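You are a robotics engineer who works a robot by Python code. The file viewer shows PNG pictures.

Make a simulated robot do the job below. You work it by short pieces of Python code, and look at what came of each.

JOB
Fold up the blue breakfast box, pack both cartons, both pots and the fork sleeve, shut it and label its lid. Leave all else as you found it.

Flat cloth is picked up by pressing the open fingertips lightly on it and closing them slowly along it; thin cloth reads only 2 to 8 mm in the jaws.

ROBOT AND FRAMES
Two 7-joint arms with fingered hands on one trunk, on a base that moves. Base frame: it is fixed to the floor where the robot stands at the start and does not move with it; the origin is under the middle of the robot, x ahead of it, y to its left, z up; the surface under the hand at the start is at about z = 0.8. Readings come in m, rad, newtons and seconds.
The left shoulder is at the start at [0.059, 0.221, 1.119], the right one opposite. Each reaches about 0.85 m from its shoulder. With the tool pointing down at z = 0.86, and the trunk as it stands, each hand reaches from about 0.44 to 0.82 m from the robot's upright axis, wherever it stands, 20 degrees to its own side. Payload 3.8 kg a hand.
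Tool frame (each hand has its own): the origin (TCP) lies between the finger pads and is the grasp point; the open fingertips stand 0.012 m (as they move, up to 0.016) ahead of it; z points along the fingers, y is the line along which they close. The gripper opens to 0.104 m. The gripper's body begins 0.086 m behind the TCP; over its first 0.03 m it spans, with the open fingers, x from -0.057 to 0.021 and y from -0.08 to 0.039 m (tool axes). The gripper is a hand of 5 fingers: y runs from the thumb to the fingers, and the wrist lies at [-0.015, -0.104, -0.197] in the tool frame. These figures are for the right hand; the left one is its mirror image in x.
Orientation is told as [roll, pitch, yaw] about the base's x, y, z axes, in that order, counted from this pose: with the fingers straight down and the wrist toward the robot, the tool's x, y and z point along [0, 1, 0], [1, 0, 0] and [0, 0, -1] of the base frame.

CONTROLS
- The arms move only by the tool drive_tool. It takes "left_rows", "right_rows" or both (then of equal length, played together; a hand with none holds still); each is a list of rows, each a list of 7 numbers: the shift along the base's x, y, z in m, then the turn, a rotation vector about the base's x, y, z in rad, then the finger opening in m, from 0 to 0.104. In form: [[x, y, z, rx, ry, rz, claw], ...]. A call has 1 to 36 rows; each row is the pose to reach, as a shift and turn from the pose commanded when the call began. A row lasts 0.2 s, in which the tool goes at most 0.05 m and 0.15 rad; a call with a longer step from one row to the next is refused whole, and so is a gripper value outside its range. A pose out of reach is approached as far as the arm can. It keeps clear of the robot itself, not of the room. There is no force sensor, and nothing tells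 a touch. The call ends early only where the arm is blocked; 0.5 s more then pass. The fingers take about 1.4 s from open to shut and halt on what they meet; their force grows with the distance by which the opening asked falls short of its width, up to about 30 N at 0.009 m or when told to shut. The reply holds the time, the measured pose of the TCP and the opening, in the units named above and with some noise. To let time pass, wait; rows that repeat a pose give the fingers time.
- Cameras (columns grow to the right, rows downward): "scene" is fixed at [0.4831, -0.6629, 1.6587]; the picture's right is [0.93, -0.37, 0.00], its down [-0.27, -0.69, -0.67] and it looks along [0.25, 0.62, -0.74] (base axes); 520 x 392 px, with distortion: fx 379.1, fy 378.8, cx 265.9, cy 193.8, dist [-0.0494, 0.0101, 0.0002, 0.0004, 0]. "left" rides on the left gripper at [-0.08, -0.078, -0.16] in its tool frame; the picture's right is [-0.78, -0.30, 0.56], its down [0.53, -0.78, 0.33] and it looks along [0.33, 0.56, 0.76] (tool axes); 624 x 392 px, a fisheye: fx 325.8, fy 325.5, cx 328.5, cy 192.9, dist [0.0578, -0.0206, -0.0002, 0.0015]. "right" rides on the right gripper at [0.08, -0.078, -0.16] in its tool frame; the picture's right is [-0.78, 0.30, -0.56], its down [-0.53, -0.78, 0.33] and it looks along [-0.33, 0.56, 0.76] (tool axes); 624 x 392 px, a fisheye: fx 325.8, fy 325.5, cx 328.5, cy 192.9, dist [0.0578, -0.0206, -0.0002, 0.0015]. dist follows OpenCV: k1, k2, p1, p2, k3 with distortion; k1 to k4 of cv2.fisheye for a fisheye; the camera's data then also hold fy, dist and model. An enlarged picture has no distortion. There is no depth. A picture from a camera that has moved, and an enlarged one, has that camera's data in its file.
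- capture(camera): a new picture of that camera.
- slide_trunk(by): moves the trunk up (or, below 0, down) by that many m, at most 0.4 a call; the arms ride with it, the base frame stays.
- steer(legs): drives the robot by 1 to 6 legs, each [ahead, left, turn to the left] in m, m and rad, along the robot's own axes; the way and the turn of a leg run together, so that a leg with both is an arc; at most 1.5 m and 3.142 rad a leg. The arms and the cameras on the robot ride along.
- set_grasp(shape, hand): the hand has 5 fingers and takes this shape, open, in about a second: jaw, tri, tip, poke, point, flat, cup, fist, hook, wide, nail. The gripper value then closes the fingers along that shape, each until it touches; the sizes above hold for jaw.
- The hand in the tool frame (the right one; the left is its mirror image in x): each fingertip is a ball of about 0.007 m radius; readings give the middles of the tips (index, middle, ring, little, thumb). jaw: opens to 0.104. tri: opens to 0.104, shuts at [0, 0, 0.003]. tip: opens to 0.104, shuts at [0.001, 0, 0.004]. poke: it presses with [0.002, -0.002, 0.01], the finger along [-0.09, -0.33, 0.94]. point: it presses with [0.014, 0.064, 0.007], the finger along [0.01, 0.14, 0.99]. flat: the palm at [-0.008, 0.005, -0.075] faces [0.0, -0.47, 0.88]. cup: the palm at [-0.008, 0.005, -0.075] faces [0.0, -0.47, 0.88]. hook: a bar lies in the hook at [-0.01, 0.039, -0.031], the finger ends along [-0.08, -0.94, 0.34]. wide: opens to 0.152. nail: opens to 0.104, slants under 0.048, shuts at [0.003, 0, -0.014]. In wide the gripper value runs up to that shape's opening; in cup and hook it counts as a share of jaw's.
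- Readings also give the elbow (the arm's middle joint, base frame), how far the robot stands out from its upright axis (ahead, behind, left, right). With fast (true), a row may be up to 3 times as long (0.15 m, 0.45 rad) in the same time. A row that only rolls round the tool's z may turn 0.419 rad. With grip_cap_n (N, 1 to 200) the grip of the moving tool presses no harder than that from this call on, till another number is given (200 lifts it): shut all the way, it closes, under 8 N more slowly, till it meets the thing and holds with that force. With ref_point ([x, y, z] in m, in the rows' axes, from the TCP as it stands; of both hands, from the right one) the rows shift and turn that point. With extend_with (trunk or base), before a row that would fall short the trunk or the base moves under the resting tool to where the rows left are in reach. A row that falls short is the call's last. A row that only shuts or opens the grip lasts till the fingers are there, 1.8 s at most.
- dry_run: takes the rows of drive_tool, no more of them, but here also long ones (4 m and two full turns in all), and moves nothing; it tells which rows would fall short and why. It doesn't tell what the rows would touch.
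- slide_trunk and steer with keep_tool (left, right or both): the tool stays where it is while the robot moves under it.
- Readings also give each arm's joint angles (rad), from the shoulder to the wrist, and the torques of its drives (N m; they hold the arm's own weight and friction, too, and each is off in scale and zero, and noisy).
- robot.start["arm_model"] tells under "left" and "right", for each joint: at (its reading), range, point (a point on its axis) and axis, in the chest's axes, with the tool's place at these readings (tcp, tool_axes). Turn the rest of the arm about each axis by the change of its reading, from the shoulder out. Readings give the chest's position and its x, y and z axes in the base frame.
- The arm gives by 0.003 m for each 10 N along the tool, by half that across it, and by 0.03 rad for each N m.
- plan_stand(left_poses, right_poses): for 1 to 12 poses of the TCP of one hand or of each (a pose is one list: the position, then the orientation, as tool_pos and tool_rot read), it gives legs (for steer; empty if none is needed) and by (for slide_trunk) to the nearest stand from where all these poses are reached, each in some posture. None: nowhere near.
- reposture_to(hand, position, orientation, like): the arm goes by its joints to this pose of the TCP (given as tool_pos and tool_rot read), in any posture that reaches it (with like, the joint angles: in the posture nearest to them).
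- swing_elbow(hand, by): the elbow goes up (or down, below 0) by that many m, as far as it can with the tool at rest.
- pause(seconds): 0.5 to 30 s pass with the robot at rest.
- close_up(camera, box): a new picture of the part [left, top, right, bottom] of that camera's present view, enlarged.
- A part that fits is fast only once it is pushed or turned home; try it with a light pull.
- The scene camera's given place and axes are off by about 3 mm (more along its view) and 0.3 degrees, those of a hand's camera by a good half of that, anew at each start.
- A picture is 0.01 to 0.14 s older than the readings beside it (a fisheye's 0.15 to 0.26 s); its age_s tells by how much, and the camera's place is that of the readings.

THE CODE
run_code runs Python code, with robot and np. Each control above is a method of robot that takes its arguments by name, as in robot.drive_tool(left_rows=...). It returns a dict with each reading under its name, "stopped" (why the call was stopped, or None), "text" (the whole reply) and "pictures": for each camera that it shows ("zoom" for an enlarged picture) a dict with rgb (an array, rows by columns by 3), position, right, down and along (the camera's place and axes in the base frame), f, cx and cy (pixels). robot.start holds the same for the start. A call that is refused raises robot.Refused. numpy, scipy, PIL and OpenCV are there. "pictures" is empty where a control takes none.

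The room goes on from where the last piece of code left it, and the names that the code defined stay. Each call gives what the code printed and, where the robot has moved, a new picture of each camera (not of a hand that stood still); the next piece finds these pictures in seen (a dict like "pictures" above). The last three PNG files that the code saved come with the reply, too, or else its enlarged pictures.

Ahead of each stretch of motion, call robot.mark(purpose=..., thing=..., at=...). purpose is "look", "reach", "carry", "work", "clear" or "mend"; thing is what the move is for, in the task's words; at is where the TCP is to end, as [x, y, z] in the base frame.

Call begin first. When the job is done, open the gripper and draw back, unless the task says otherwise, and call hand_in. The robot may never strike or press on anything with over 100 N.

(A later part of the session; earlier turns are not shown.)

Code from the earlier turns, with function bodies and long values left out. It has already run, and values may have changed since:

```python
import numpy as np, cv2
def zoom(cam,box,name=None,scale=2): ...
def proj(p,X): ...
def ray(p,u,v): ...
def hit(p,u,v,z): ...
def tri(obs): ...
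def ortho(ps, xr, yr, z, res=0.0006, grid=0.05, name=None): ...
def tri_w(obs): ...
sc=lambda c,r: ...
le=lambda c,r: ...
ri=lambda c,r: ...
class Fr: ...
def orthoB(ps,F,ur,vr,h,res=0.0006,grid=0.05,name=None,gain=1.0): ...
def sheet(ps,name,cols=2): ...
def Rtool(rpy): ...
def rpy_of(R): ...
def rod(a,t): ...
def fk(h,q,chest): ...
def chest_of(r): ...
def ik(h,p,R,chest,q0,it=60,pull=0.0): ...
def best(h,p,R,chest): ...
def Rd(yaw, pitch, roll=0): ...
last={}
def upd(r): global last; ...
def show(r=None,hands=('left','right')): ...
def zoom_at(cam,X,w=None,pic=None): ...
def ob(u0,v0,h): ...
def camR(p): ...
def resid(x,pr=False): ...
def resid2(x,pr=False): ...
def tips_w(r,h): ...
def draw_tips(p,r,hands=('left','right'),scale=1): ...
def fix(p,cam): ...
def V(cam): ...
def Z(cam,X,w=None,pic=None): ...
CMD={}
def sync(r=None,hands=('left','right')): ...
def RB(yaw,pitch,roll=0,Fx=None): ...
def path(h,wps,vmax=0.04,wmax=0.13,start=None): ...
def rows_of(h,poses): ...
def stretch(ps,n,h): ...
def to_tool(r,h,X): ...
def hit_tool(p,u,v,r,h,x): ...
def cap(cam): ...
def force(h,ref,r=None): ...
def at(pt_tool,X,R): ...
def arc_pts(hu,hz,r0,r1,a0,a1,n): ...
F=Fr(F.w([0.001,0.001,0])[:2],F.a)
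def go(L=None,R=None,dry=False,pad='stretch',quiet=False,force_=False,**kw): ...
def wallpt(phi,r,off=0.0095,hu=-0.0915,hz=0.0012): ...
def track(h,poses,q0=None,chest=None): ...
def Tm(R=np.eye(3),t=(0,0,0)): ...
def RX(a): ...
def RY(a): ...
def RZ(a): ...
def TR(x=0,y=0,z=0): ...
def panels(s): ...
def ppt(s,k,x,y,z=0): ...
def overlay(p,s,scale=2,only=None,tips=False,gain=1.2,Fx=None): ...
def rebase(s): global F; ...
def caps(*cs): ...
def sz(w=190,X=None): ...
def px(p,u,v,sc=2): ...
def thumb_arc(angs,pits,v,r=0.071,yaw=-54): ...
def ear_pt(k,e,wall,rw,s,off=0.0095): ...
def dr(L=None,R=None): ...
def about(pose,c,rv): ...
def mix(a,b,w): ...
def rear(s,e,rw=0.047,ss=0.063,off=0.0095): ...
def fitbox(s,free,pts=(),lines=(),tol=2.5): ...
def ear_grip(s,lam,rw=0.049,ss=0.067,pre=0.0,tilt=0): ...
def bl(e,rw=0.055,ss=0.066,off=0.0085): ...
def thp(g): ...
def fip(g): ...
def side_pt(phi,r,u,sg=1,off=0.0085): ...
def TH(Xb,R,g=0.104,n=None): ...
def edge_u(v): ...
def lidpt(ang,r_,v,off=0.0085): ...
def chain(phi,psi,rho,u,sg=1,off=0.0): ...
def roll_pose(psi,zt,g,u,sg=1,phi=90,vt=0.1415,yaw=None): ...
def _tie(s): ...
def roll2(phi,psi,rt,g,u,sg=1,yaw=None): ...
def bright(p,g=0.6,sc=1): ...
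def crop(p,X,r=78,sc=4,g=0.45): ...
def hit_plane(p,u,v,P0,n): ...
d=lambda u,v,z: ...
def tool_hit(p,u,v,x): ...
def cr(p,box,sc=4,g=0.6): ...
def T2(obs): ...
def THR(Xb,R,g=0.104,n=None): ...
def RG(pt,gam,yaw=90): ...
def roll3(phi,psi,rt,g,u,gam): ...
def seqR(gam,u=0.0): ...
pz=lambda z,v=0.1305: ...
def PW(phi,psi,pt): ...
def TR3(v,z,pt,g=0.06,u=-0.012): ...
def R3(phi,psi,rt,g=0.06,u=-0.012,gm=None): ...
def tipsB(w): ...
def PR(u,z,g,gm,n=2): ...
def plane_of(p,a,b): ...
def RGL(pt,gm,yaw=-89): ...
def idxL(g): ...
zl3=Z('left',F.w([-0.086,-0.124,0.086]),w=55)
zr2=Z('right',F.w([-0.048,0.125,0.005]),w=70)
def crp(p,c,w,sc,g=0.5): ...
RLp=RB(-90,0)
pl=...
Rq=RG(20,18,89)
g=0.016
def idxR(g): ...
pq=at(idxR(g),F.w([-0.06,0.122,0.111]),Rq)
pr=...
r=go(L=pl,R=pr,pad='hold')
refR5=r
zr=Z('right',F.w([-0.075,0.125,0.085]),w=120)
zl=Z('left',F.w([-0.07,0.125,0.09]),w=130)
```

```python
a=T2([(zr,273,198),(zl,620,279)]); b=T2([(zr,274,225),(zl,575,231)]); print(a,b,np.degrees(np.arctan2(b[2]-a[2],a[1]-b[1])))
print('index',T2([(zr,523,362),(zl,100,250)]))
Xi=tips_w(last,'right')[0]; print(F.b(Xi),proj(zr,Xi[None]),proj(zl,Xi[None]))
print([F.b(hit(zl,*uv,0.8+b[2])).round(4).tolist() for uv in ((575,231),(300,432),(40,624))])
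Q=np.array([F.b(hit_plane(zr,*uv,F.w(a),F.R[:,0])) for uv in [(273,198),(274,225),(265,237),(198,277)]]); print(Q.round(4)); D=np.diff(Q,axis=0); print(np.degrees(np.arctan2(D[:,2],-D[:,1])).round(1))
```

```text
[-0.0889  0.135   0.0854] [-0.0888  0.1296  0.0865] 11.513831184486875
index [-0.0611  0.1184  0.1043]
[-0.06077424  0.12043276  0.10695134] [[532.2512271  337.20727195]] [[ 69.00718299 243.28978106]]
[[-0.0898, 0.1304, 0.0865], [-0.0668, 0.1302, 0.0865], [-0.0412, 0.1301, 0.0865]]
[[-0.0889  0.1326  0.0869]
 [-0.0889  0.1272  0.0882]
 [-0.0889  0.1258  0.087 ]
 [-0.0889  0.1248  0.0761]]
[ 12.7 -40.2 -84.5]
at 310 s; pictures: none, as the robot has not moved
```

```python
pc=CMD['right'][0].copy(); pL=CMD['left'][0].copy()
Rrows=[(pc+F.R@np.array([0,dv,dz]),Rq,0.016) for dv,dz in ((0.0065,-0.006),(0.0065,-0.014),(0.0065,-0.020),(0.0065,-0.022),(0.0065,-0.022),(0.0065,-0.022))]
Lrows=[(pL+F.R@np.array([0,0.001,0]),RLp,g_) for g_ in (0.028,0.028,0.02,0.01,0.0,0.0)]
robot.mark(purpose='work',thing='left inner wall of the blue breakfast box',at=(pc+F.R@np.array([0,0.0065,-0.017])).tolist())
r=go(L=Lrows,R=Rrows,grip_cap_n=18)
print(force('right',refR5))
caps()
zr=Z('right',F.w([-0.075,0.128,0.085]),w=120)
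zl=Z('left',F.w([-0.07,0.128,0.09]),w=130)
sheet([bright(zr,0.6),bright(zl,0.6)],'a.png')
```

```text
t 312.0 stopped None base [-0.0051, -0.0019, 0.57] chest [-0.0014, -0.0021, 1.188] [0.8346, 0.5416, -0.1009]
left B [0.0168 0.1296 0.0147] ypr [-90.    0.2   0.1] gap 0.0064 jaw q [1.059, 0.483, -0.962, 1.037, -1.531, 1.412, 1.703] elb [0.042 0.429 1.042] tau [10.67, 1.25, 5.22, 2.54, 0.07, -0.24, -0.13]
right B [-0.0562  0.1112  0.0935] ypr [ 89.1  20.7 -18.2] gap 0.0172 jaw q [0.696, 0.321, -0.946, 1.817, 0.723, -0.829, -0.377] elb [ 0.339 -0.127  0.957] tau [7.72, -0.24, 1.16, 0.87, -0.14, -0.84, -0.14]
  err left [ 0.8 -0.4 -0.8] rot [-0.2 -0.1 -0. ] tipsB [[0.0106, 0.1225, 0.0108], [0.0283, 0.1231, 0.0109], [0.0448, 0.1245, 0.0135], [0.0595, 0.1254, 0.0269], [0.0171, 0.1452, 0.0112]]
  err right [-0.4 -1.2  4.3] rot [ 0.7 -0.2  0. ] tipsB [[-0.0595, 0.1292, 0.0935], [-0.0445, 0.1246, 0.0987], [-0.0303, 0.1229, 0.1073], [-0.0201, 0.118, 0.1222], [-0.0554, 0.097, 0.0858]]
[-1.4 -5.9 14.2]
at 312 s; pictures: scene, right, left, a.png
```

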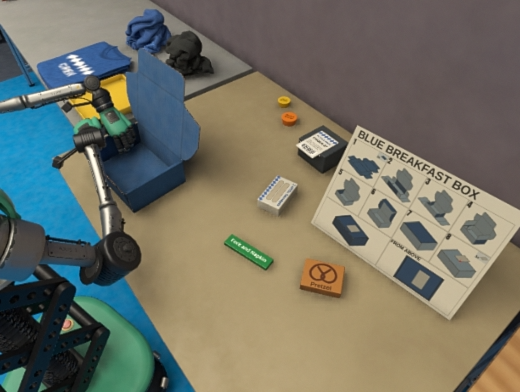

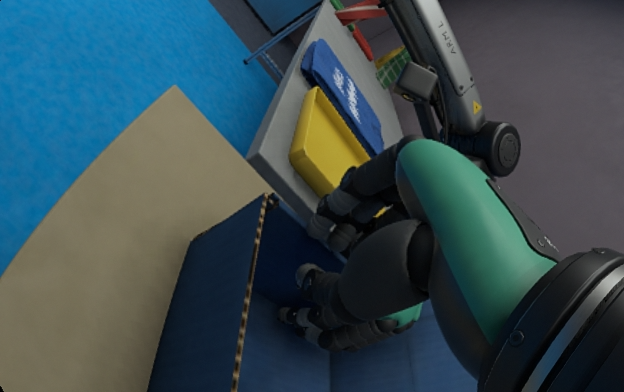

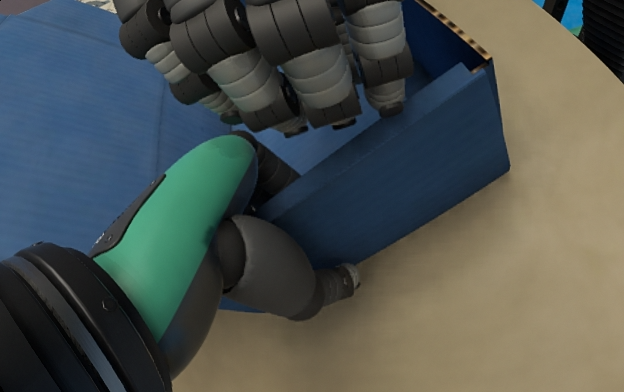

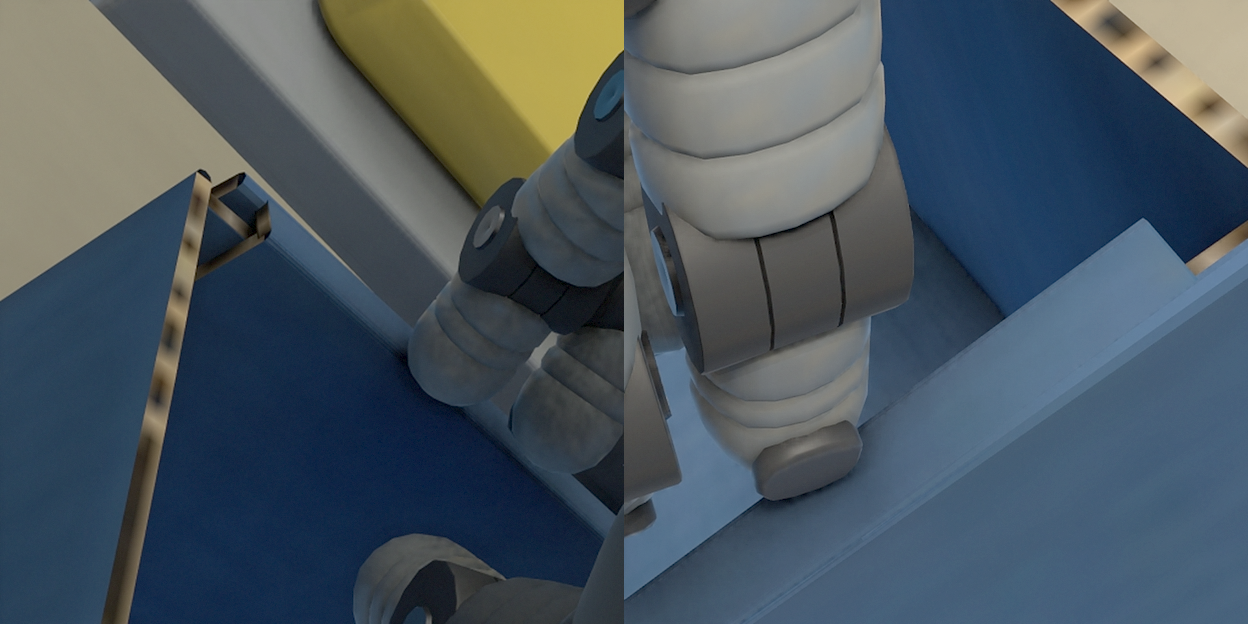

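```python
pc=CMD['right'][0].copy()
Rrows=[(pc+F.R@np.array([0,dv,dz]),Rq,0.016) for dv,dz in ((0.001,-0.006),(0.001,-0.012),(0.001,-0.017))]
r=go(R=Rrows+[Rrows[-1]]*8,grip_cap_n=200)
print(force('right',refR5))
caps()
zr=Z('right',F.w([-0.085,0.128,0.085]),w=60)
zl=Z('left',F.w([-0.07,0.128,0.09]),w=130)
sheet([bright(zr,0.6),bright(zl,0.6)],'a.png')
```

```text
t 314.4 stopped None base [-0.0051, -0.0019, 0.57] chest [-0.0024, -0.0019, 1.1895] [0.8346, 0.5417, -0.0996]
right B [-0.0557  0.1162  0.0933] ypr [ 89.1  22.6 -18.7] gap 0.0177 jaw q [0.681, 0.319, -0.946, 1.808, 0.719, -0.782, -0.387] elb [ 0.334 -0.128  0.956] tau [-4.5, 4.93, -8.16, -7.02, -0.16, -4.27, -0.19]
  err right [ 0.1  2.8 21.1] rot [ 2.6 -0.7 -0.1] tipsB [[-0.06, 0.132, 0.0928], [-0.044, 0.1295, 0.099], [-0.0299, 0.1274, 0.1076], [-0.0198, 0.1221, 0.1225], [-0.0549, 0.1024, 0.0852]]
[ -1.1 -13.1  39.7]
at 314 s; pictures: scene, right, left, a.png
```

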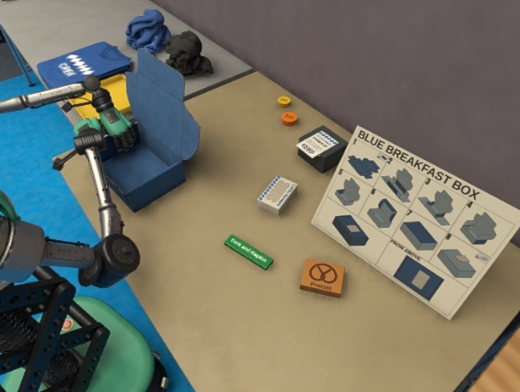

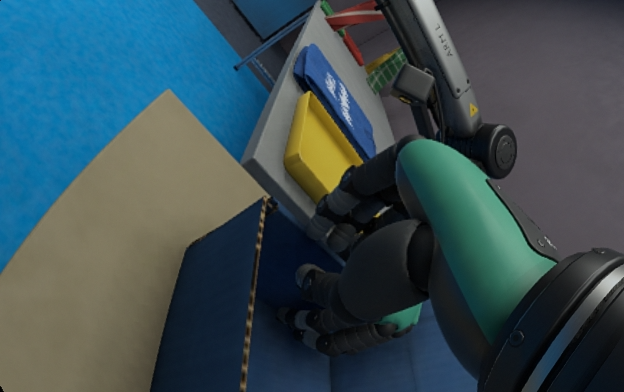

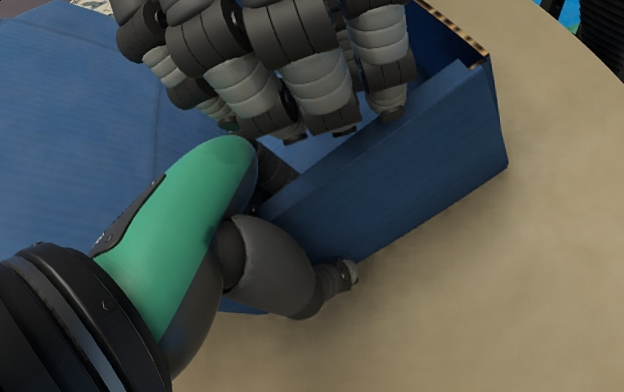

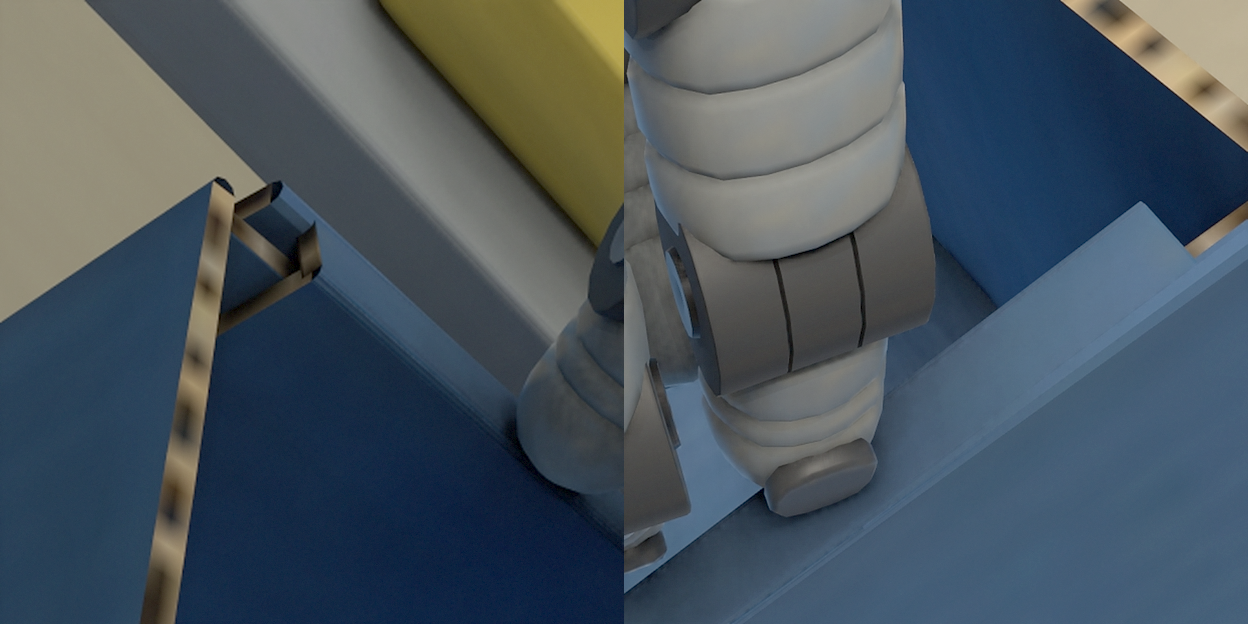

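```python
def slope(p,pts,u=-0.0885,sg=1):
    Q=np.array([F.b(hit_plane(p,*uv,F.w([u,0,0]),F.R[:,0])) for uv in pts]); D=np.diff(Q,axis=0); print(Q.round(4).tolist(),np.degrees(np.arctan2(D[:,2],-sg*D[:,1])).round(1))
slope(zr,[(316,220),(322,268),(306,286),(220,336)])
slope(zr,[(276,181),(316,220)])
a=T2([(zr,316,220),(zl,570,257)]); b=T2([(zr,322,268),(zl,517,201)]); print(a,b)
pz=sz(80,F.w([0,0.125,0.02])); sheet([bright(pz,0.6,2)],'a.png',1)
```

```text
[[-0.0885, 0.1349, 0.087], [-0.0885, 0.1286, 0.0883], [-0.0885, 0.1274, 0.0868], [-0.0885, 0.1269, 0.0779]] [ 11.3 -53.  -86.4]
[[-0.0885, 0.1428, 0.0819], [-0.0885, 0.1349, 0.087]] [33.]
[-0.0883  0.1353  0.0868] [-0.0882  0.129   0.088 ]
at 314 s; pictures: a.png
```

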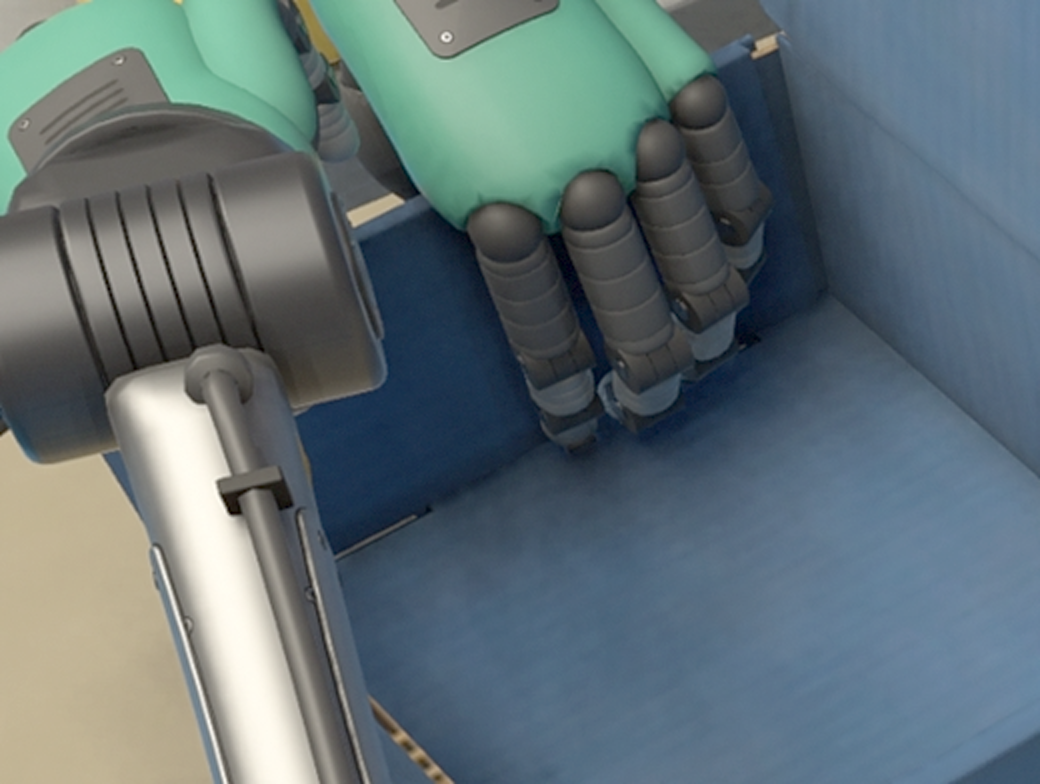

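```python
pL=CMD['left'][0].copy()
r=go(L=[(pL,RLp,0.02),(pL+[0,0,0.004],RLp,0.03),(pL+[0,0,0.02],RLp,0.036),(pL+[0,0,0.04],RLp,0.04)],grip_cap_n=200)
print(force('right',refR5))
caps(); pz2=sz(80,F.w([0,0.125,0.02])); sheet([bright(pz2,0.6,2)],'a.png',1)
```

```text
t 317.1 stopped None base [-0.0051, -0.002, 0.57] chest [-0.0028, -0.0022, 1.1895] [0.8347, 0.5417, -0.0992]
left B [0.0153 0.1328 0.0546] ypr [-89.9  -0.    0.2] gap 0.039 jaw q [1.1, 0.52, -0.948, 1.108, -1.513, 1.461, 1.773] elb [0.04  0.439 1.054] tau [11.84, -0.04, 6.18, 2.89, 0.58, -0.12, -0.21]
  err left [-0.7  2.8 -0.9] rot [ 0.  -0.2  0.1] tipsB [[0.0095, 0.1058, 0.0508], [0.0269, 0.1062, 0.0504], [0.0433, 0.1066, 0.0553], [0.0575, 0.1028, 0.0669], [0.0147, 0.1616, 0.0518]]
[ -2.2 -14.1  38.9]
at 317 s; pictures: scene, left, a.png
```

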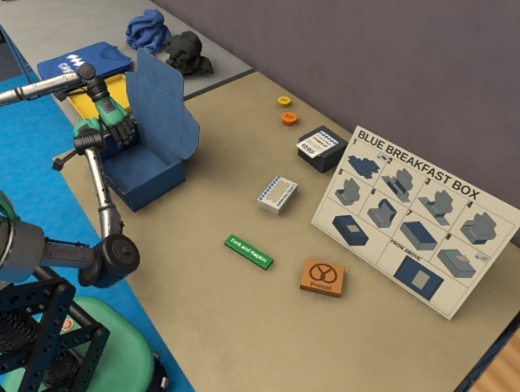

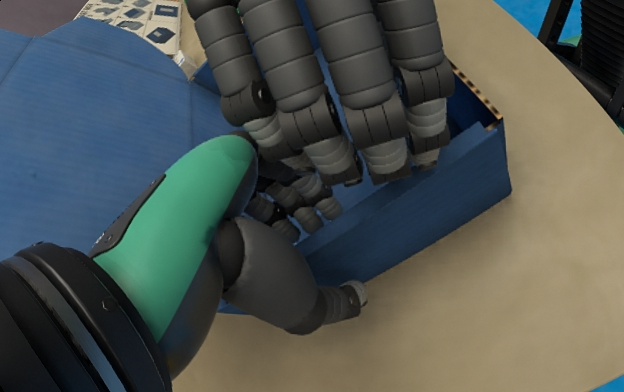

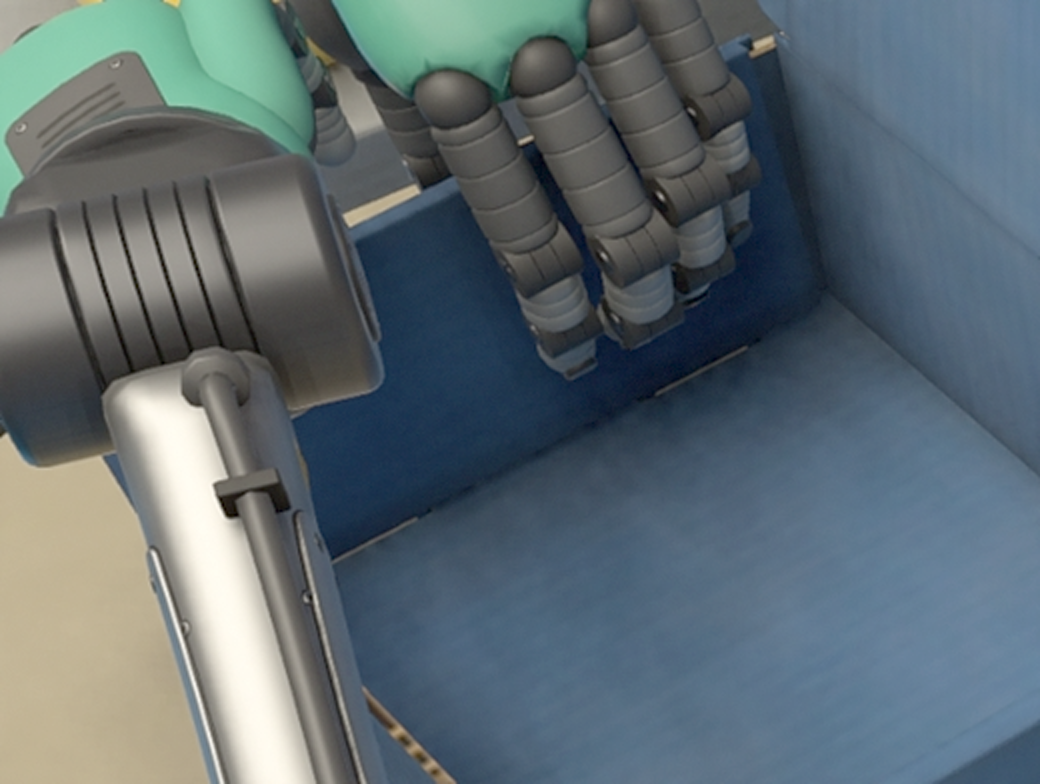

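```python
pc=CMD['right'][0].copy()
pL=F.w([0.016,0.133,0.026])
Lrows=[(F.w([0.016,0.132,0.04]),RLp,0.034),(pL,RLp,0.026),(pL,RLp,0.0)]
robot.mark(purpose='work',thing='left inner wall of the blue breakfast box',at=F.w([0.016,0.133,0.016]).tolist())
r=go(L=Lrows,R=[(pc+F.R@np.array([0,-0.002,-0.001]),Rq,0.016),(pc+F.R@np.array([0,-0.004,-0.002]),Rq,0.016)],pad='hold',grip_cap_n=7)
print(force('right',refR5))
r=go(L=[(pL+[0,0,dz],RLp,0.0) for dz in (-0.003,-0.006,-0.009,-0.012,-0.012,-0.012)])
print(force('right',refR5))
caps(); pz2=sz(80,F.w([0,0.125,0.02])); sheet([bright(pz2,0.6,2)],'a.png',1)
zr=Z('right',F.w([-0.085,0.128,0.085]),w=60)
zl=Z('left',F.w([-0.07,0.128,0.09]),w=130)
sheet([bright(zr,0.6),bright(zl,0.6)],'b.png')
```

```text
t 319.4 stopped None base [-0.005, -0.0019, 0.57] chest [-0.0027, -0.0019, 1.1895] [0.8347, 0.5416, -0.0994]
left B [0.0175 0.133  0.0237] ypr [-90.    0.1   0.2] gap 0.0061 jaw q [1.075, 0.492, -0.962, 1.038, -1.522, 1.426, 1.709] elb [0.04  0.43  1.047] tau [11.84, 1.36, 6.02, 2.29, -0.03, -0.11, -0.16]
right B [-0.0574  0.1128  0.0926] ypr [ 89.3  23.1 -18.7] gap 0.0175 jaw q [0.674, 0.33, -0.942, 1.817, 0.724, -0.773, -0.391] elb [ 0.335 -0.134  0.956] tau [-5.61, 6.24, -8.16, -7.3, -0.35, -4.56, -0.28]
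  err left [ 1.5  0.  -2.3] rot [-0.1 -0.2 -0. ] tipsB [[0.0119, 0.1238, 0.019], [0.0283, 0.1223, 0.0192], [0.0454, 0.1235, 0.0231], [0.0608, 0.1237, 0.036], [0.017, 0.1462, 0.0199]]
  err right [-1.6  3.4 22.4] rot [ 3.1 -0.7  0. ] tipsB [[-0.0612, 0.1297, 0.0932], [-0.0457, 0.126, 0.0984], [-0.0316, 0.1239, 0.107], [-0.0215, 0.1185, 0.1218], [-0.0565, 0.099, 0.0844]]
[ -1.1 -11.2  40.5]
t 321.1 stopped None base [-0.0051, -0.0019, 0.57] chest [-0.0024, -0.0031, 1.1884] [0.8347, 0.5418, -0.0983]
left B [0.0167 0.1337 0.0175] ypr [-90.2   0.1   0.6] gap 0.0057 jaw q [1.068, 0.485, -0.963, 1.023, -1.524, 1.414, 1.689] elb [0.043 0.427 1.046] tau [8.04, 0.79, 2.9, 0.62, -0.59, -0.26, -0.18]
  err left [0.7 0.7 3.5] rot [-0.1 -0.6 -0.2] tipsB [[0.0107, 0.1249, 0.0135], [0.0278, 0.1244, 0.0139], [0.0449, 0.124, 0.0179], [0.0599, 0.1243, 0.0302], [0.0158, 0.1446, 0.0147]]
[-0.2 -9.6 39.7]
at 321 s; pictures: scene, left, a.png, b.png
```

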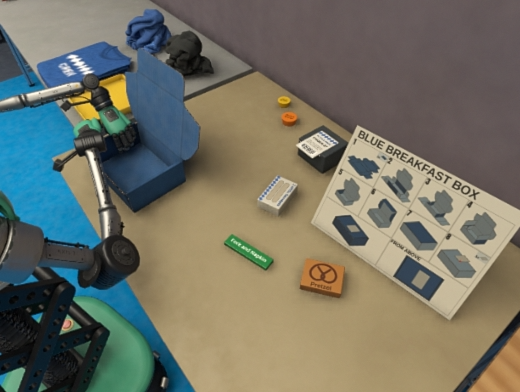

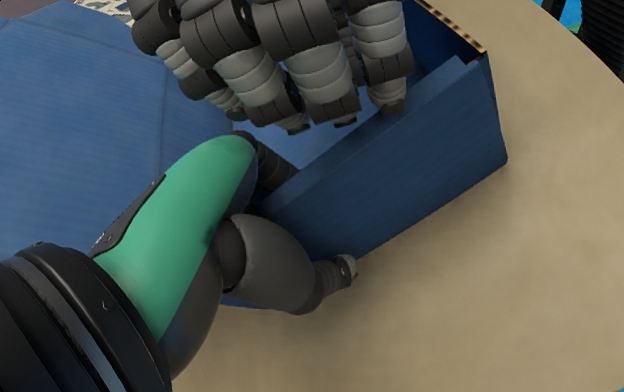

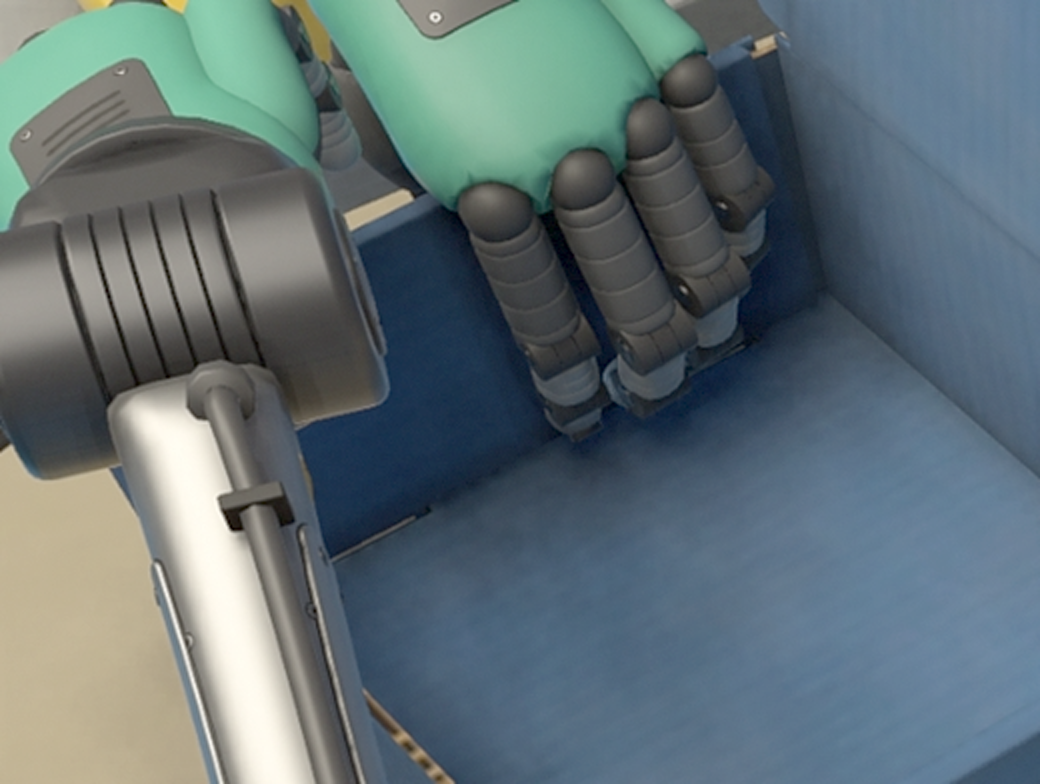

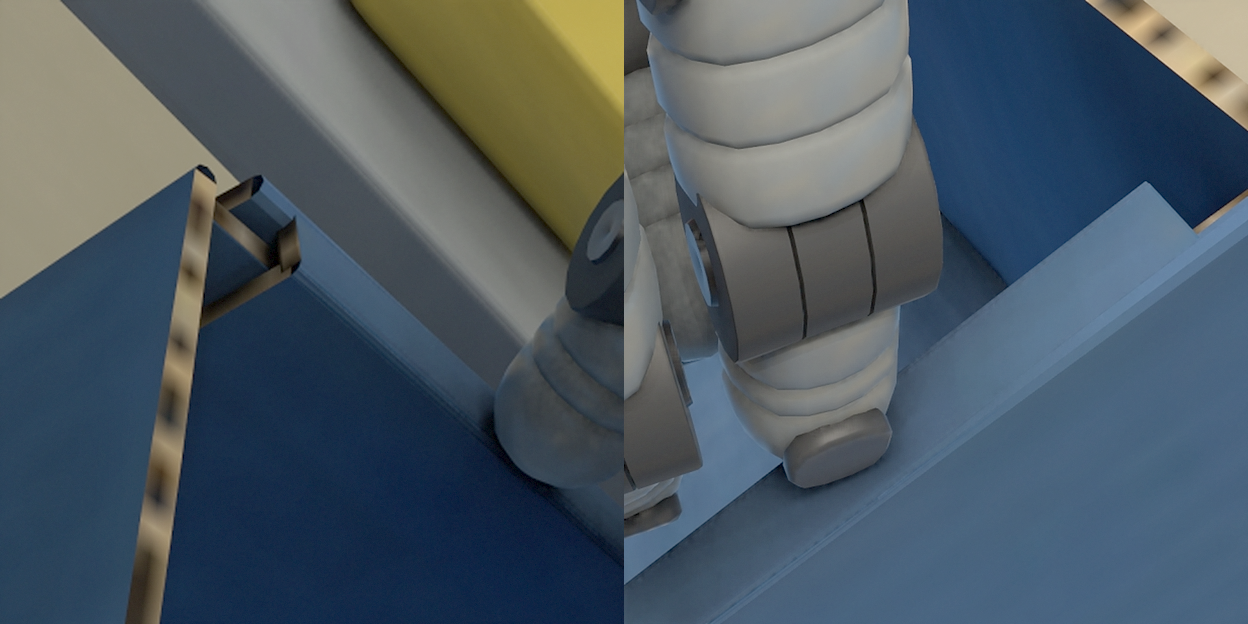

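```python
slope(zr,[(297,216),(301,263),(286,281),(202,329)])
pc=CMD['right'][0].copy()
r=go(R=[(pc+F.R@np.array([0,-0.0005,-0.002]),Rq,0.016),(pc+F.R@np.array([0,-0.001,-0.004]),Rq,0.016)])
upd(robot.pause(seconds=3.0))
print(force('right',refR5))
caps(); pz2=sz(80,F.w([0,0.125,0.02])); sheet([bright(pz2,0.6,2)],'a.png',1)
zr=Z('right',F.w([-0.085,0.128,0.085]),w=60)
zl=Z('left',F.w([-0.07,0.128,0.09]),w=130)
sheet([bright(zr,0.6),bright(zl,0.6)],'b.png')
```

```text
[[-0.0885, 0.137, 0.0846], [-0.0885, 0.1308, 0.0856], [-0.0885, 0.1295, 0.0842], [-0.0885, 0.1291, 0.0753]] [  9.3 -49.5 -87.3]
t 321.6 stopped None base [-0.0051, -0.0019, 0.57] chest [-0.0023, -0.0034, 1.1885] [0.8348, 0.5417, -0.0982]
right B [-0.0573  0.1126  0.0936] ypr [ 89.3  23.5 -19.1] gap 0.0176 jaw q [0.672, 0.332, -0.942, 1.815, 0.724, -0.763, -0.394] elb [ 0.335 -0.132  0.955] tau [-8.93, 7.79, -10.81, -9.72, -0.14, -5.52, -0.35]
  err right [-1.5  4.2 27.4] rot [ 3.5 -1.1 -0.1] tipsB [[-0.0616, 0.1297, 0.095], [-0.0455, 0.1258, 0.0996], [-0.0315, 0.1236, 0.1083], [-0.0215, 0.118, 0.1231], [-0.0564, 0.0989, 0.0853]]
[-1.6 -9.7 45.1]
at 325 s; pictures: scene, a.png, b.png
```

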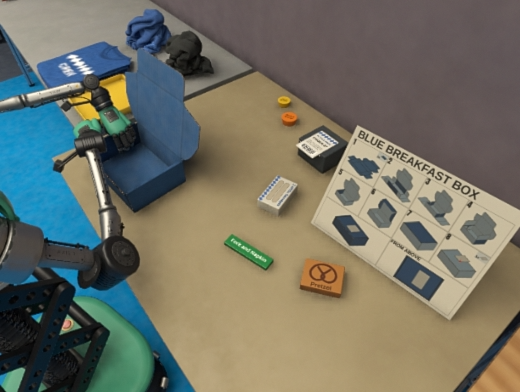

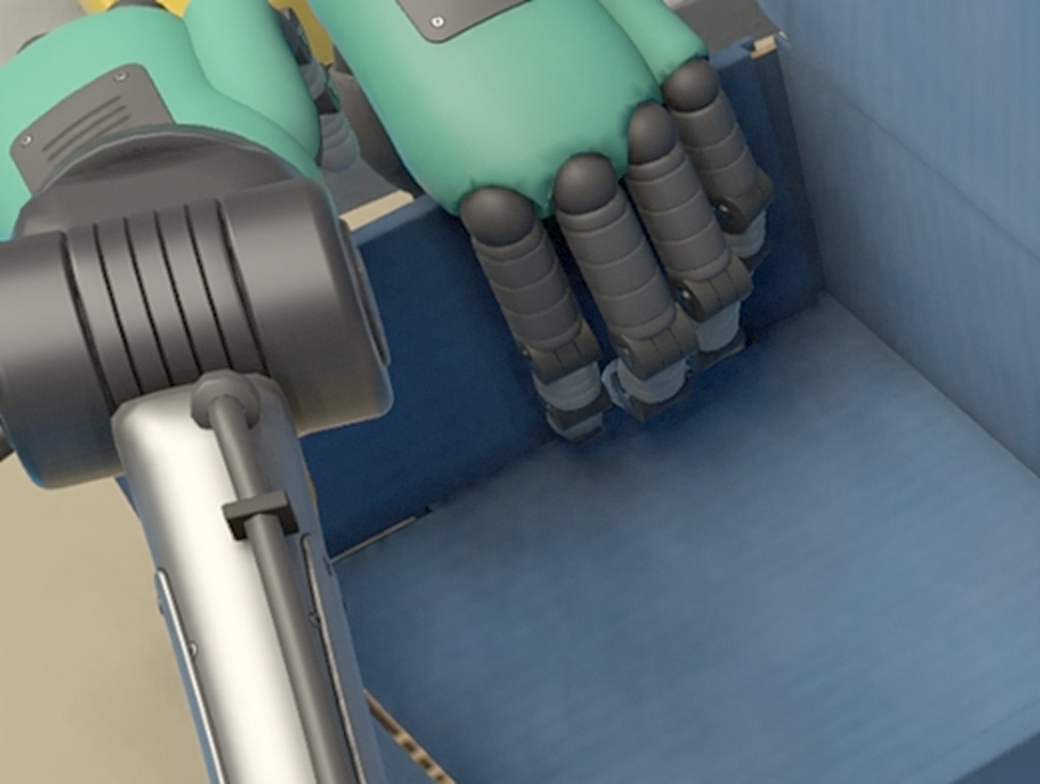

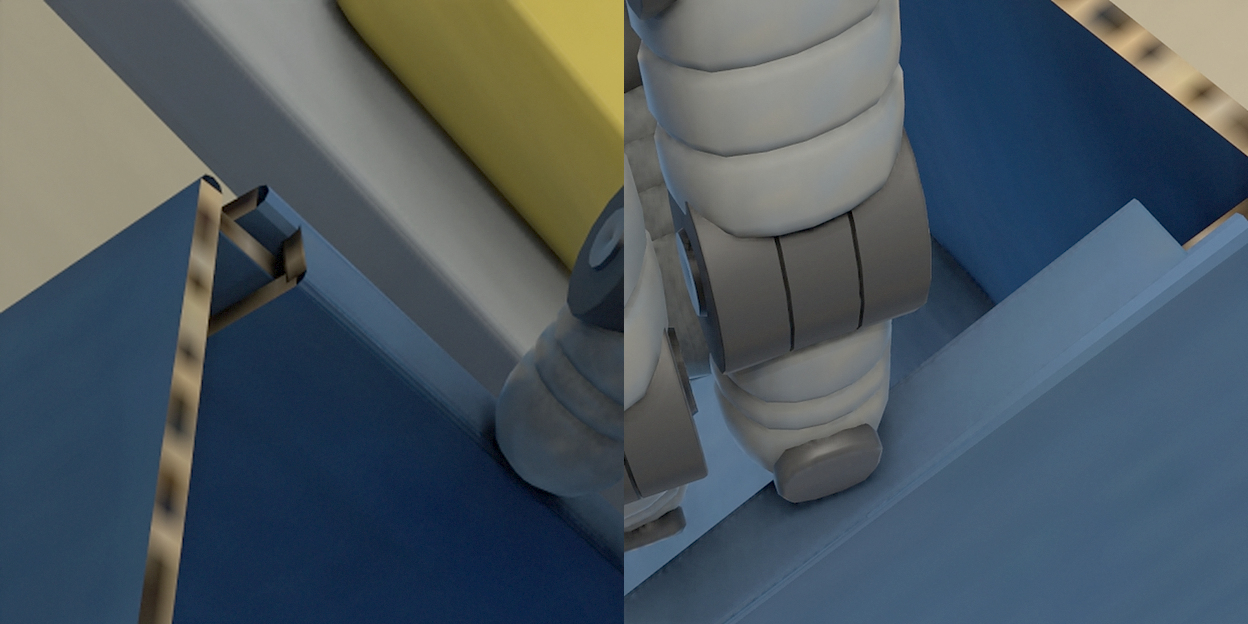

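```python
zrr=Z('right',F.w([-0.087,0.131,0.084]),w=55)
def crp2(im,c,w,sc):
    x,y=c; return cv2.resize(im[y-w:y+w,x-w:x+w],None,fx=sc,fy=sc,interpolation=cv2.INTER_CUBIC)
A=bright(zl3,0.5)[:,::-1].copy(); B_=bright(zrr,0.5)
sheet([crp2(A,(260,325),100,3),B_[:600,:600]],'a.png')
print(zl3['f'],zrr['f'])
```

```text
2327.8 2327.8
at 325 s; pictures: a.png
```

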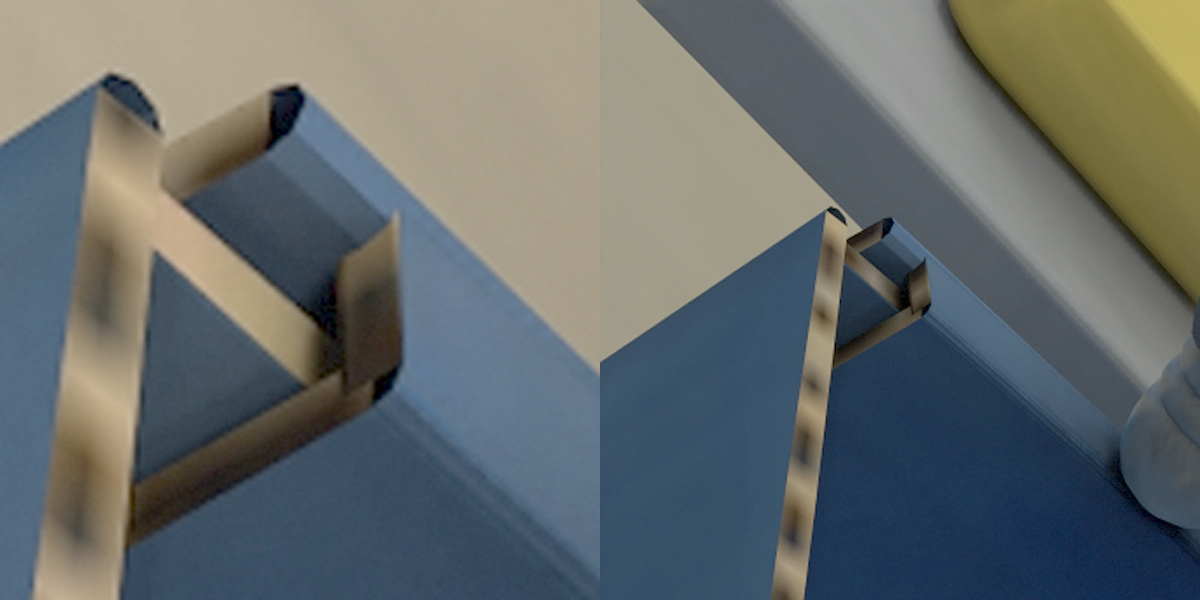

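```python
sheet([crp2(A,(275,315),60,5),crp2(B_,(308,275),60,5)],'a.png')
```

```text
at 325 s; pictures: a.png
```

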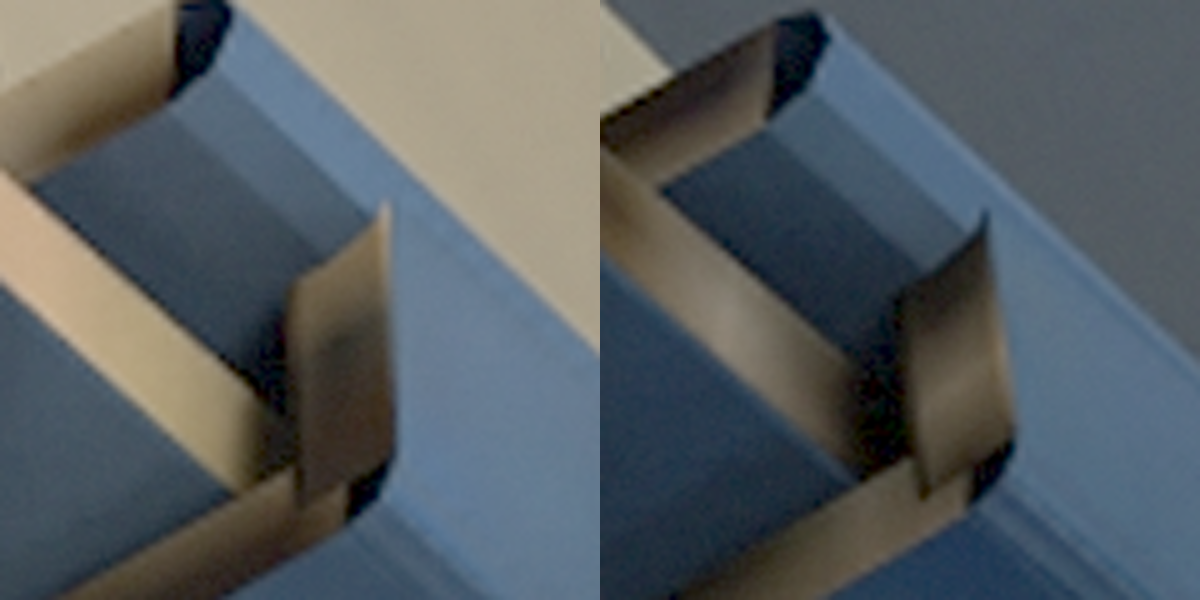

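```python
Rl2=RGL(9,1,-90); g=0.02
def Lr(u,v,z,g=0.02): return at(idxL(g),F.w([u,v,z]),Rl2)
pL=CMD['left'][0].copy()
pl=path('left',[(pL+[0,0,0.006],RLp,0.026,2),(F.w([0.02,0.133,0.06]),RLp,0.03,1),(F.w([0.024,0.136,0.108]),RGL(5,1,-90),0.026,2),(Lr(0.02,0.129,0.104),Rl2,g,2)])
robot.mark(purpose='reach',thing='top of the left inner wall of the blue breakfast box',at=pl[-1][0].tolist())
r=go(L=pl,grip_cap_n=200); refL6=r
print(force('right',refR5))
caps()
zl=Z('left',F.w([0.015,0.129,0.092]),w=110); zr=Z('right',F.w([0.02,0.129,0.092]),w=110); pz2=sz(70,F.w([0.02,0.128,0.075]))
sheet([bright(zl,0.6),bright(zr,0.6),bright(pz2,0.6)],'a.png')
```

```text
t 326.7 stopped None base [-0.0051, -0.0019, 0.57] chest [-0.0021, -0.0028, 1.1875] [0.8348, 0.5417, -0.0989]
left B [0.0273 0.1465 0.1051] ypr [-90.    8.9   1.3] gap 0.0206 jaw q [1.145, 0.532, -0.864, 1.025, -1.375, 1.541, 1.696] elb [0.042 0.445 1.07 ] tau [11.57, 0.88, 6.19, 2.82, 0.7, -0.12, -0.2]
  err left [ 1.4  0.  -0.3] rot [ 0.1 -0.3  0. ] tipsB [[0.0219, 0.1314, 0.1038], [0.0388, 0.1282, 0.1046], [0.0557, 0.1299, 0.1084], [0.0704, 0.1288, 0.1206], [0.027, 0.1585, 0.1023]]
[ -2.9 -11.9  47. ]
at 327 s; pictures: scene, left, a.png
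```

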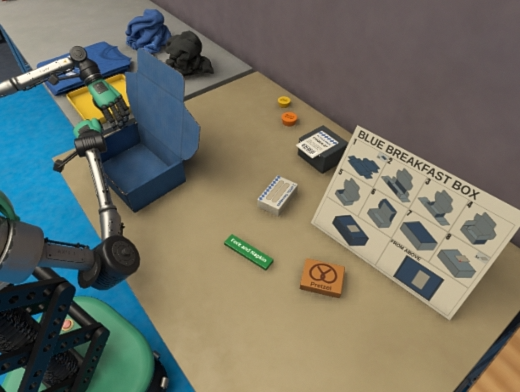

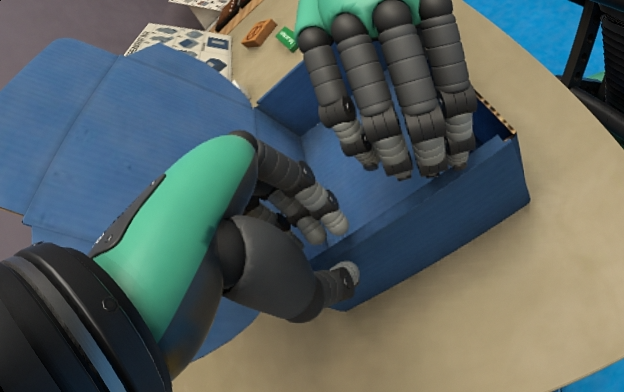

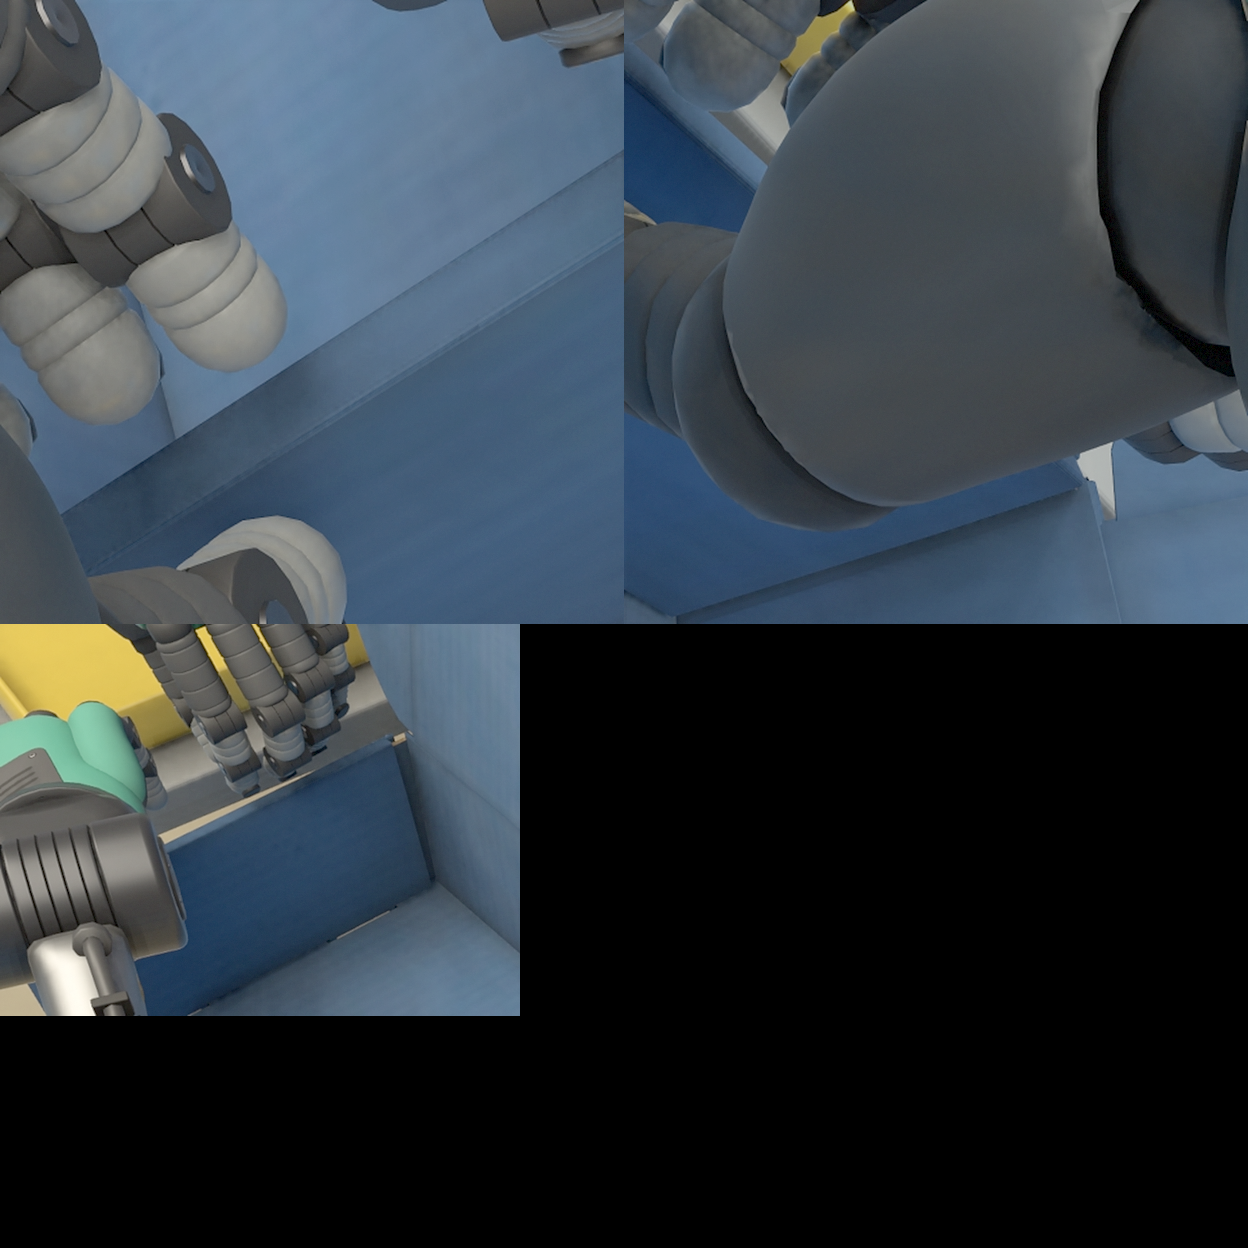

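```python
for z_ in (0.8865,0.888): print([F.b(hit(zl,*uv,z_)).round(4).tolist() for uv in ((70,511),(300,358),(624,150))])
T=tips_w(last,'left'); print(proj(zl,T[:2]), F.b(hit(zl,232,317,T[0][2])),F.b(hit(zl,105,370,T[1][2])))
P0,n=plane_of(zl,(70,511),(624,150))
print([F.b(hit_plane(pz2,*uv,P0,n)).round(4).tolist() for uv in ((180,226),(388,117))])
```

```text
[[0.057, 0.1308, 0.0865], [0.0204, 0.1297, 0.0865], [-0.0245, 0.1293, 0.0865]]
[[0.056, 0.1319, 0.088], [0.0197, 0.1308, 0.088], [-0.0248, 0.1304, 0.088]]
[[205.4148822  321.75254909]
 [ 82.16310094 371.17429845]] [0.01852806 0.13288021 0.10378729] [0.03570362 0.12989547 0.10458197]
[[-0.0189, 0.127, 0.0833], [0.0863, 0.1305, 0.0854]]
at 327 s; pictures: none, as the robot has not moved
```

```python
pL=CMD['left'][0].copy()
robot.mark(purpose='work',thing='top of the left inner wall of the blue breakfast box',at=(pL+[0,0,-0.01]).tolist())
rows=[(pL+F.R@np.array([0,-0.0015,dz]),Rl2,0.02) for dz in (-0.006,-0.012,-0.018,-0.023)]
r=go(L=rows+[rows[-1]]*4)
print(force('left',refL6),force('right',refR5))
caps()
zrr2=Z('right',F.w([-0.087,0.131,0.084]),w=55); pz2=sz(80,F.w([0,0.125,0.02]))
sheet([bright(pz2,0.6,2)],'b.png',1)
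sheet([crp2(B_,(308,275),60,5),crp2(bright(zrr2,0.5),(308,275),60,5)],'a.png')
```

```text
t 328.7 stopped None base [-0.0051, -0.0019, 0.57] chest [-0.0034, -0.0032, 1.1892] [0.8348, 0.5418, -0.0974]
left B [0.0258 0.1431 0.0897] ypr [-90.1   9.6   2. ] gap 0.0197 jaw q [1.124, 0.522, -0.866, 1.004, -1.374, 1.515, 1.66] elb [0.04  0.444 1.062] tau [6.21, 2.03, 1.04, 0.15, -1.51, 0.24, -0.22]
  err left [-0.2 -1.8  7.3] rot [-0.6 -1.   0. ] tipsB [[0.0199, 0.1264, 0.0889], [0.0363, 0.1265, 0.0893], [0.0541, 0.1265, 0.0935], [0.0673, 0.1252, 0.1065], [0.0258, 0.1607, 0.0847]]
[ 0.5 -1.9 12.4] [ -1.4 -10.5  44.8]
at 329 s; pictures: scene, left, b.png, a.png
```

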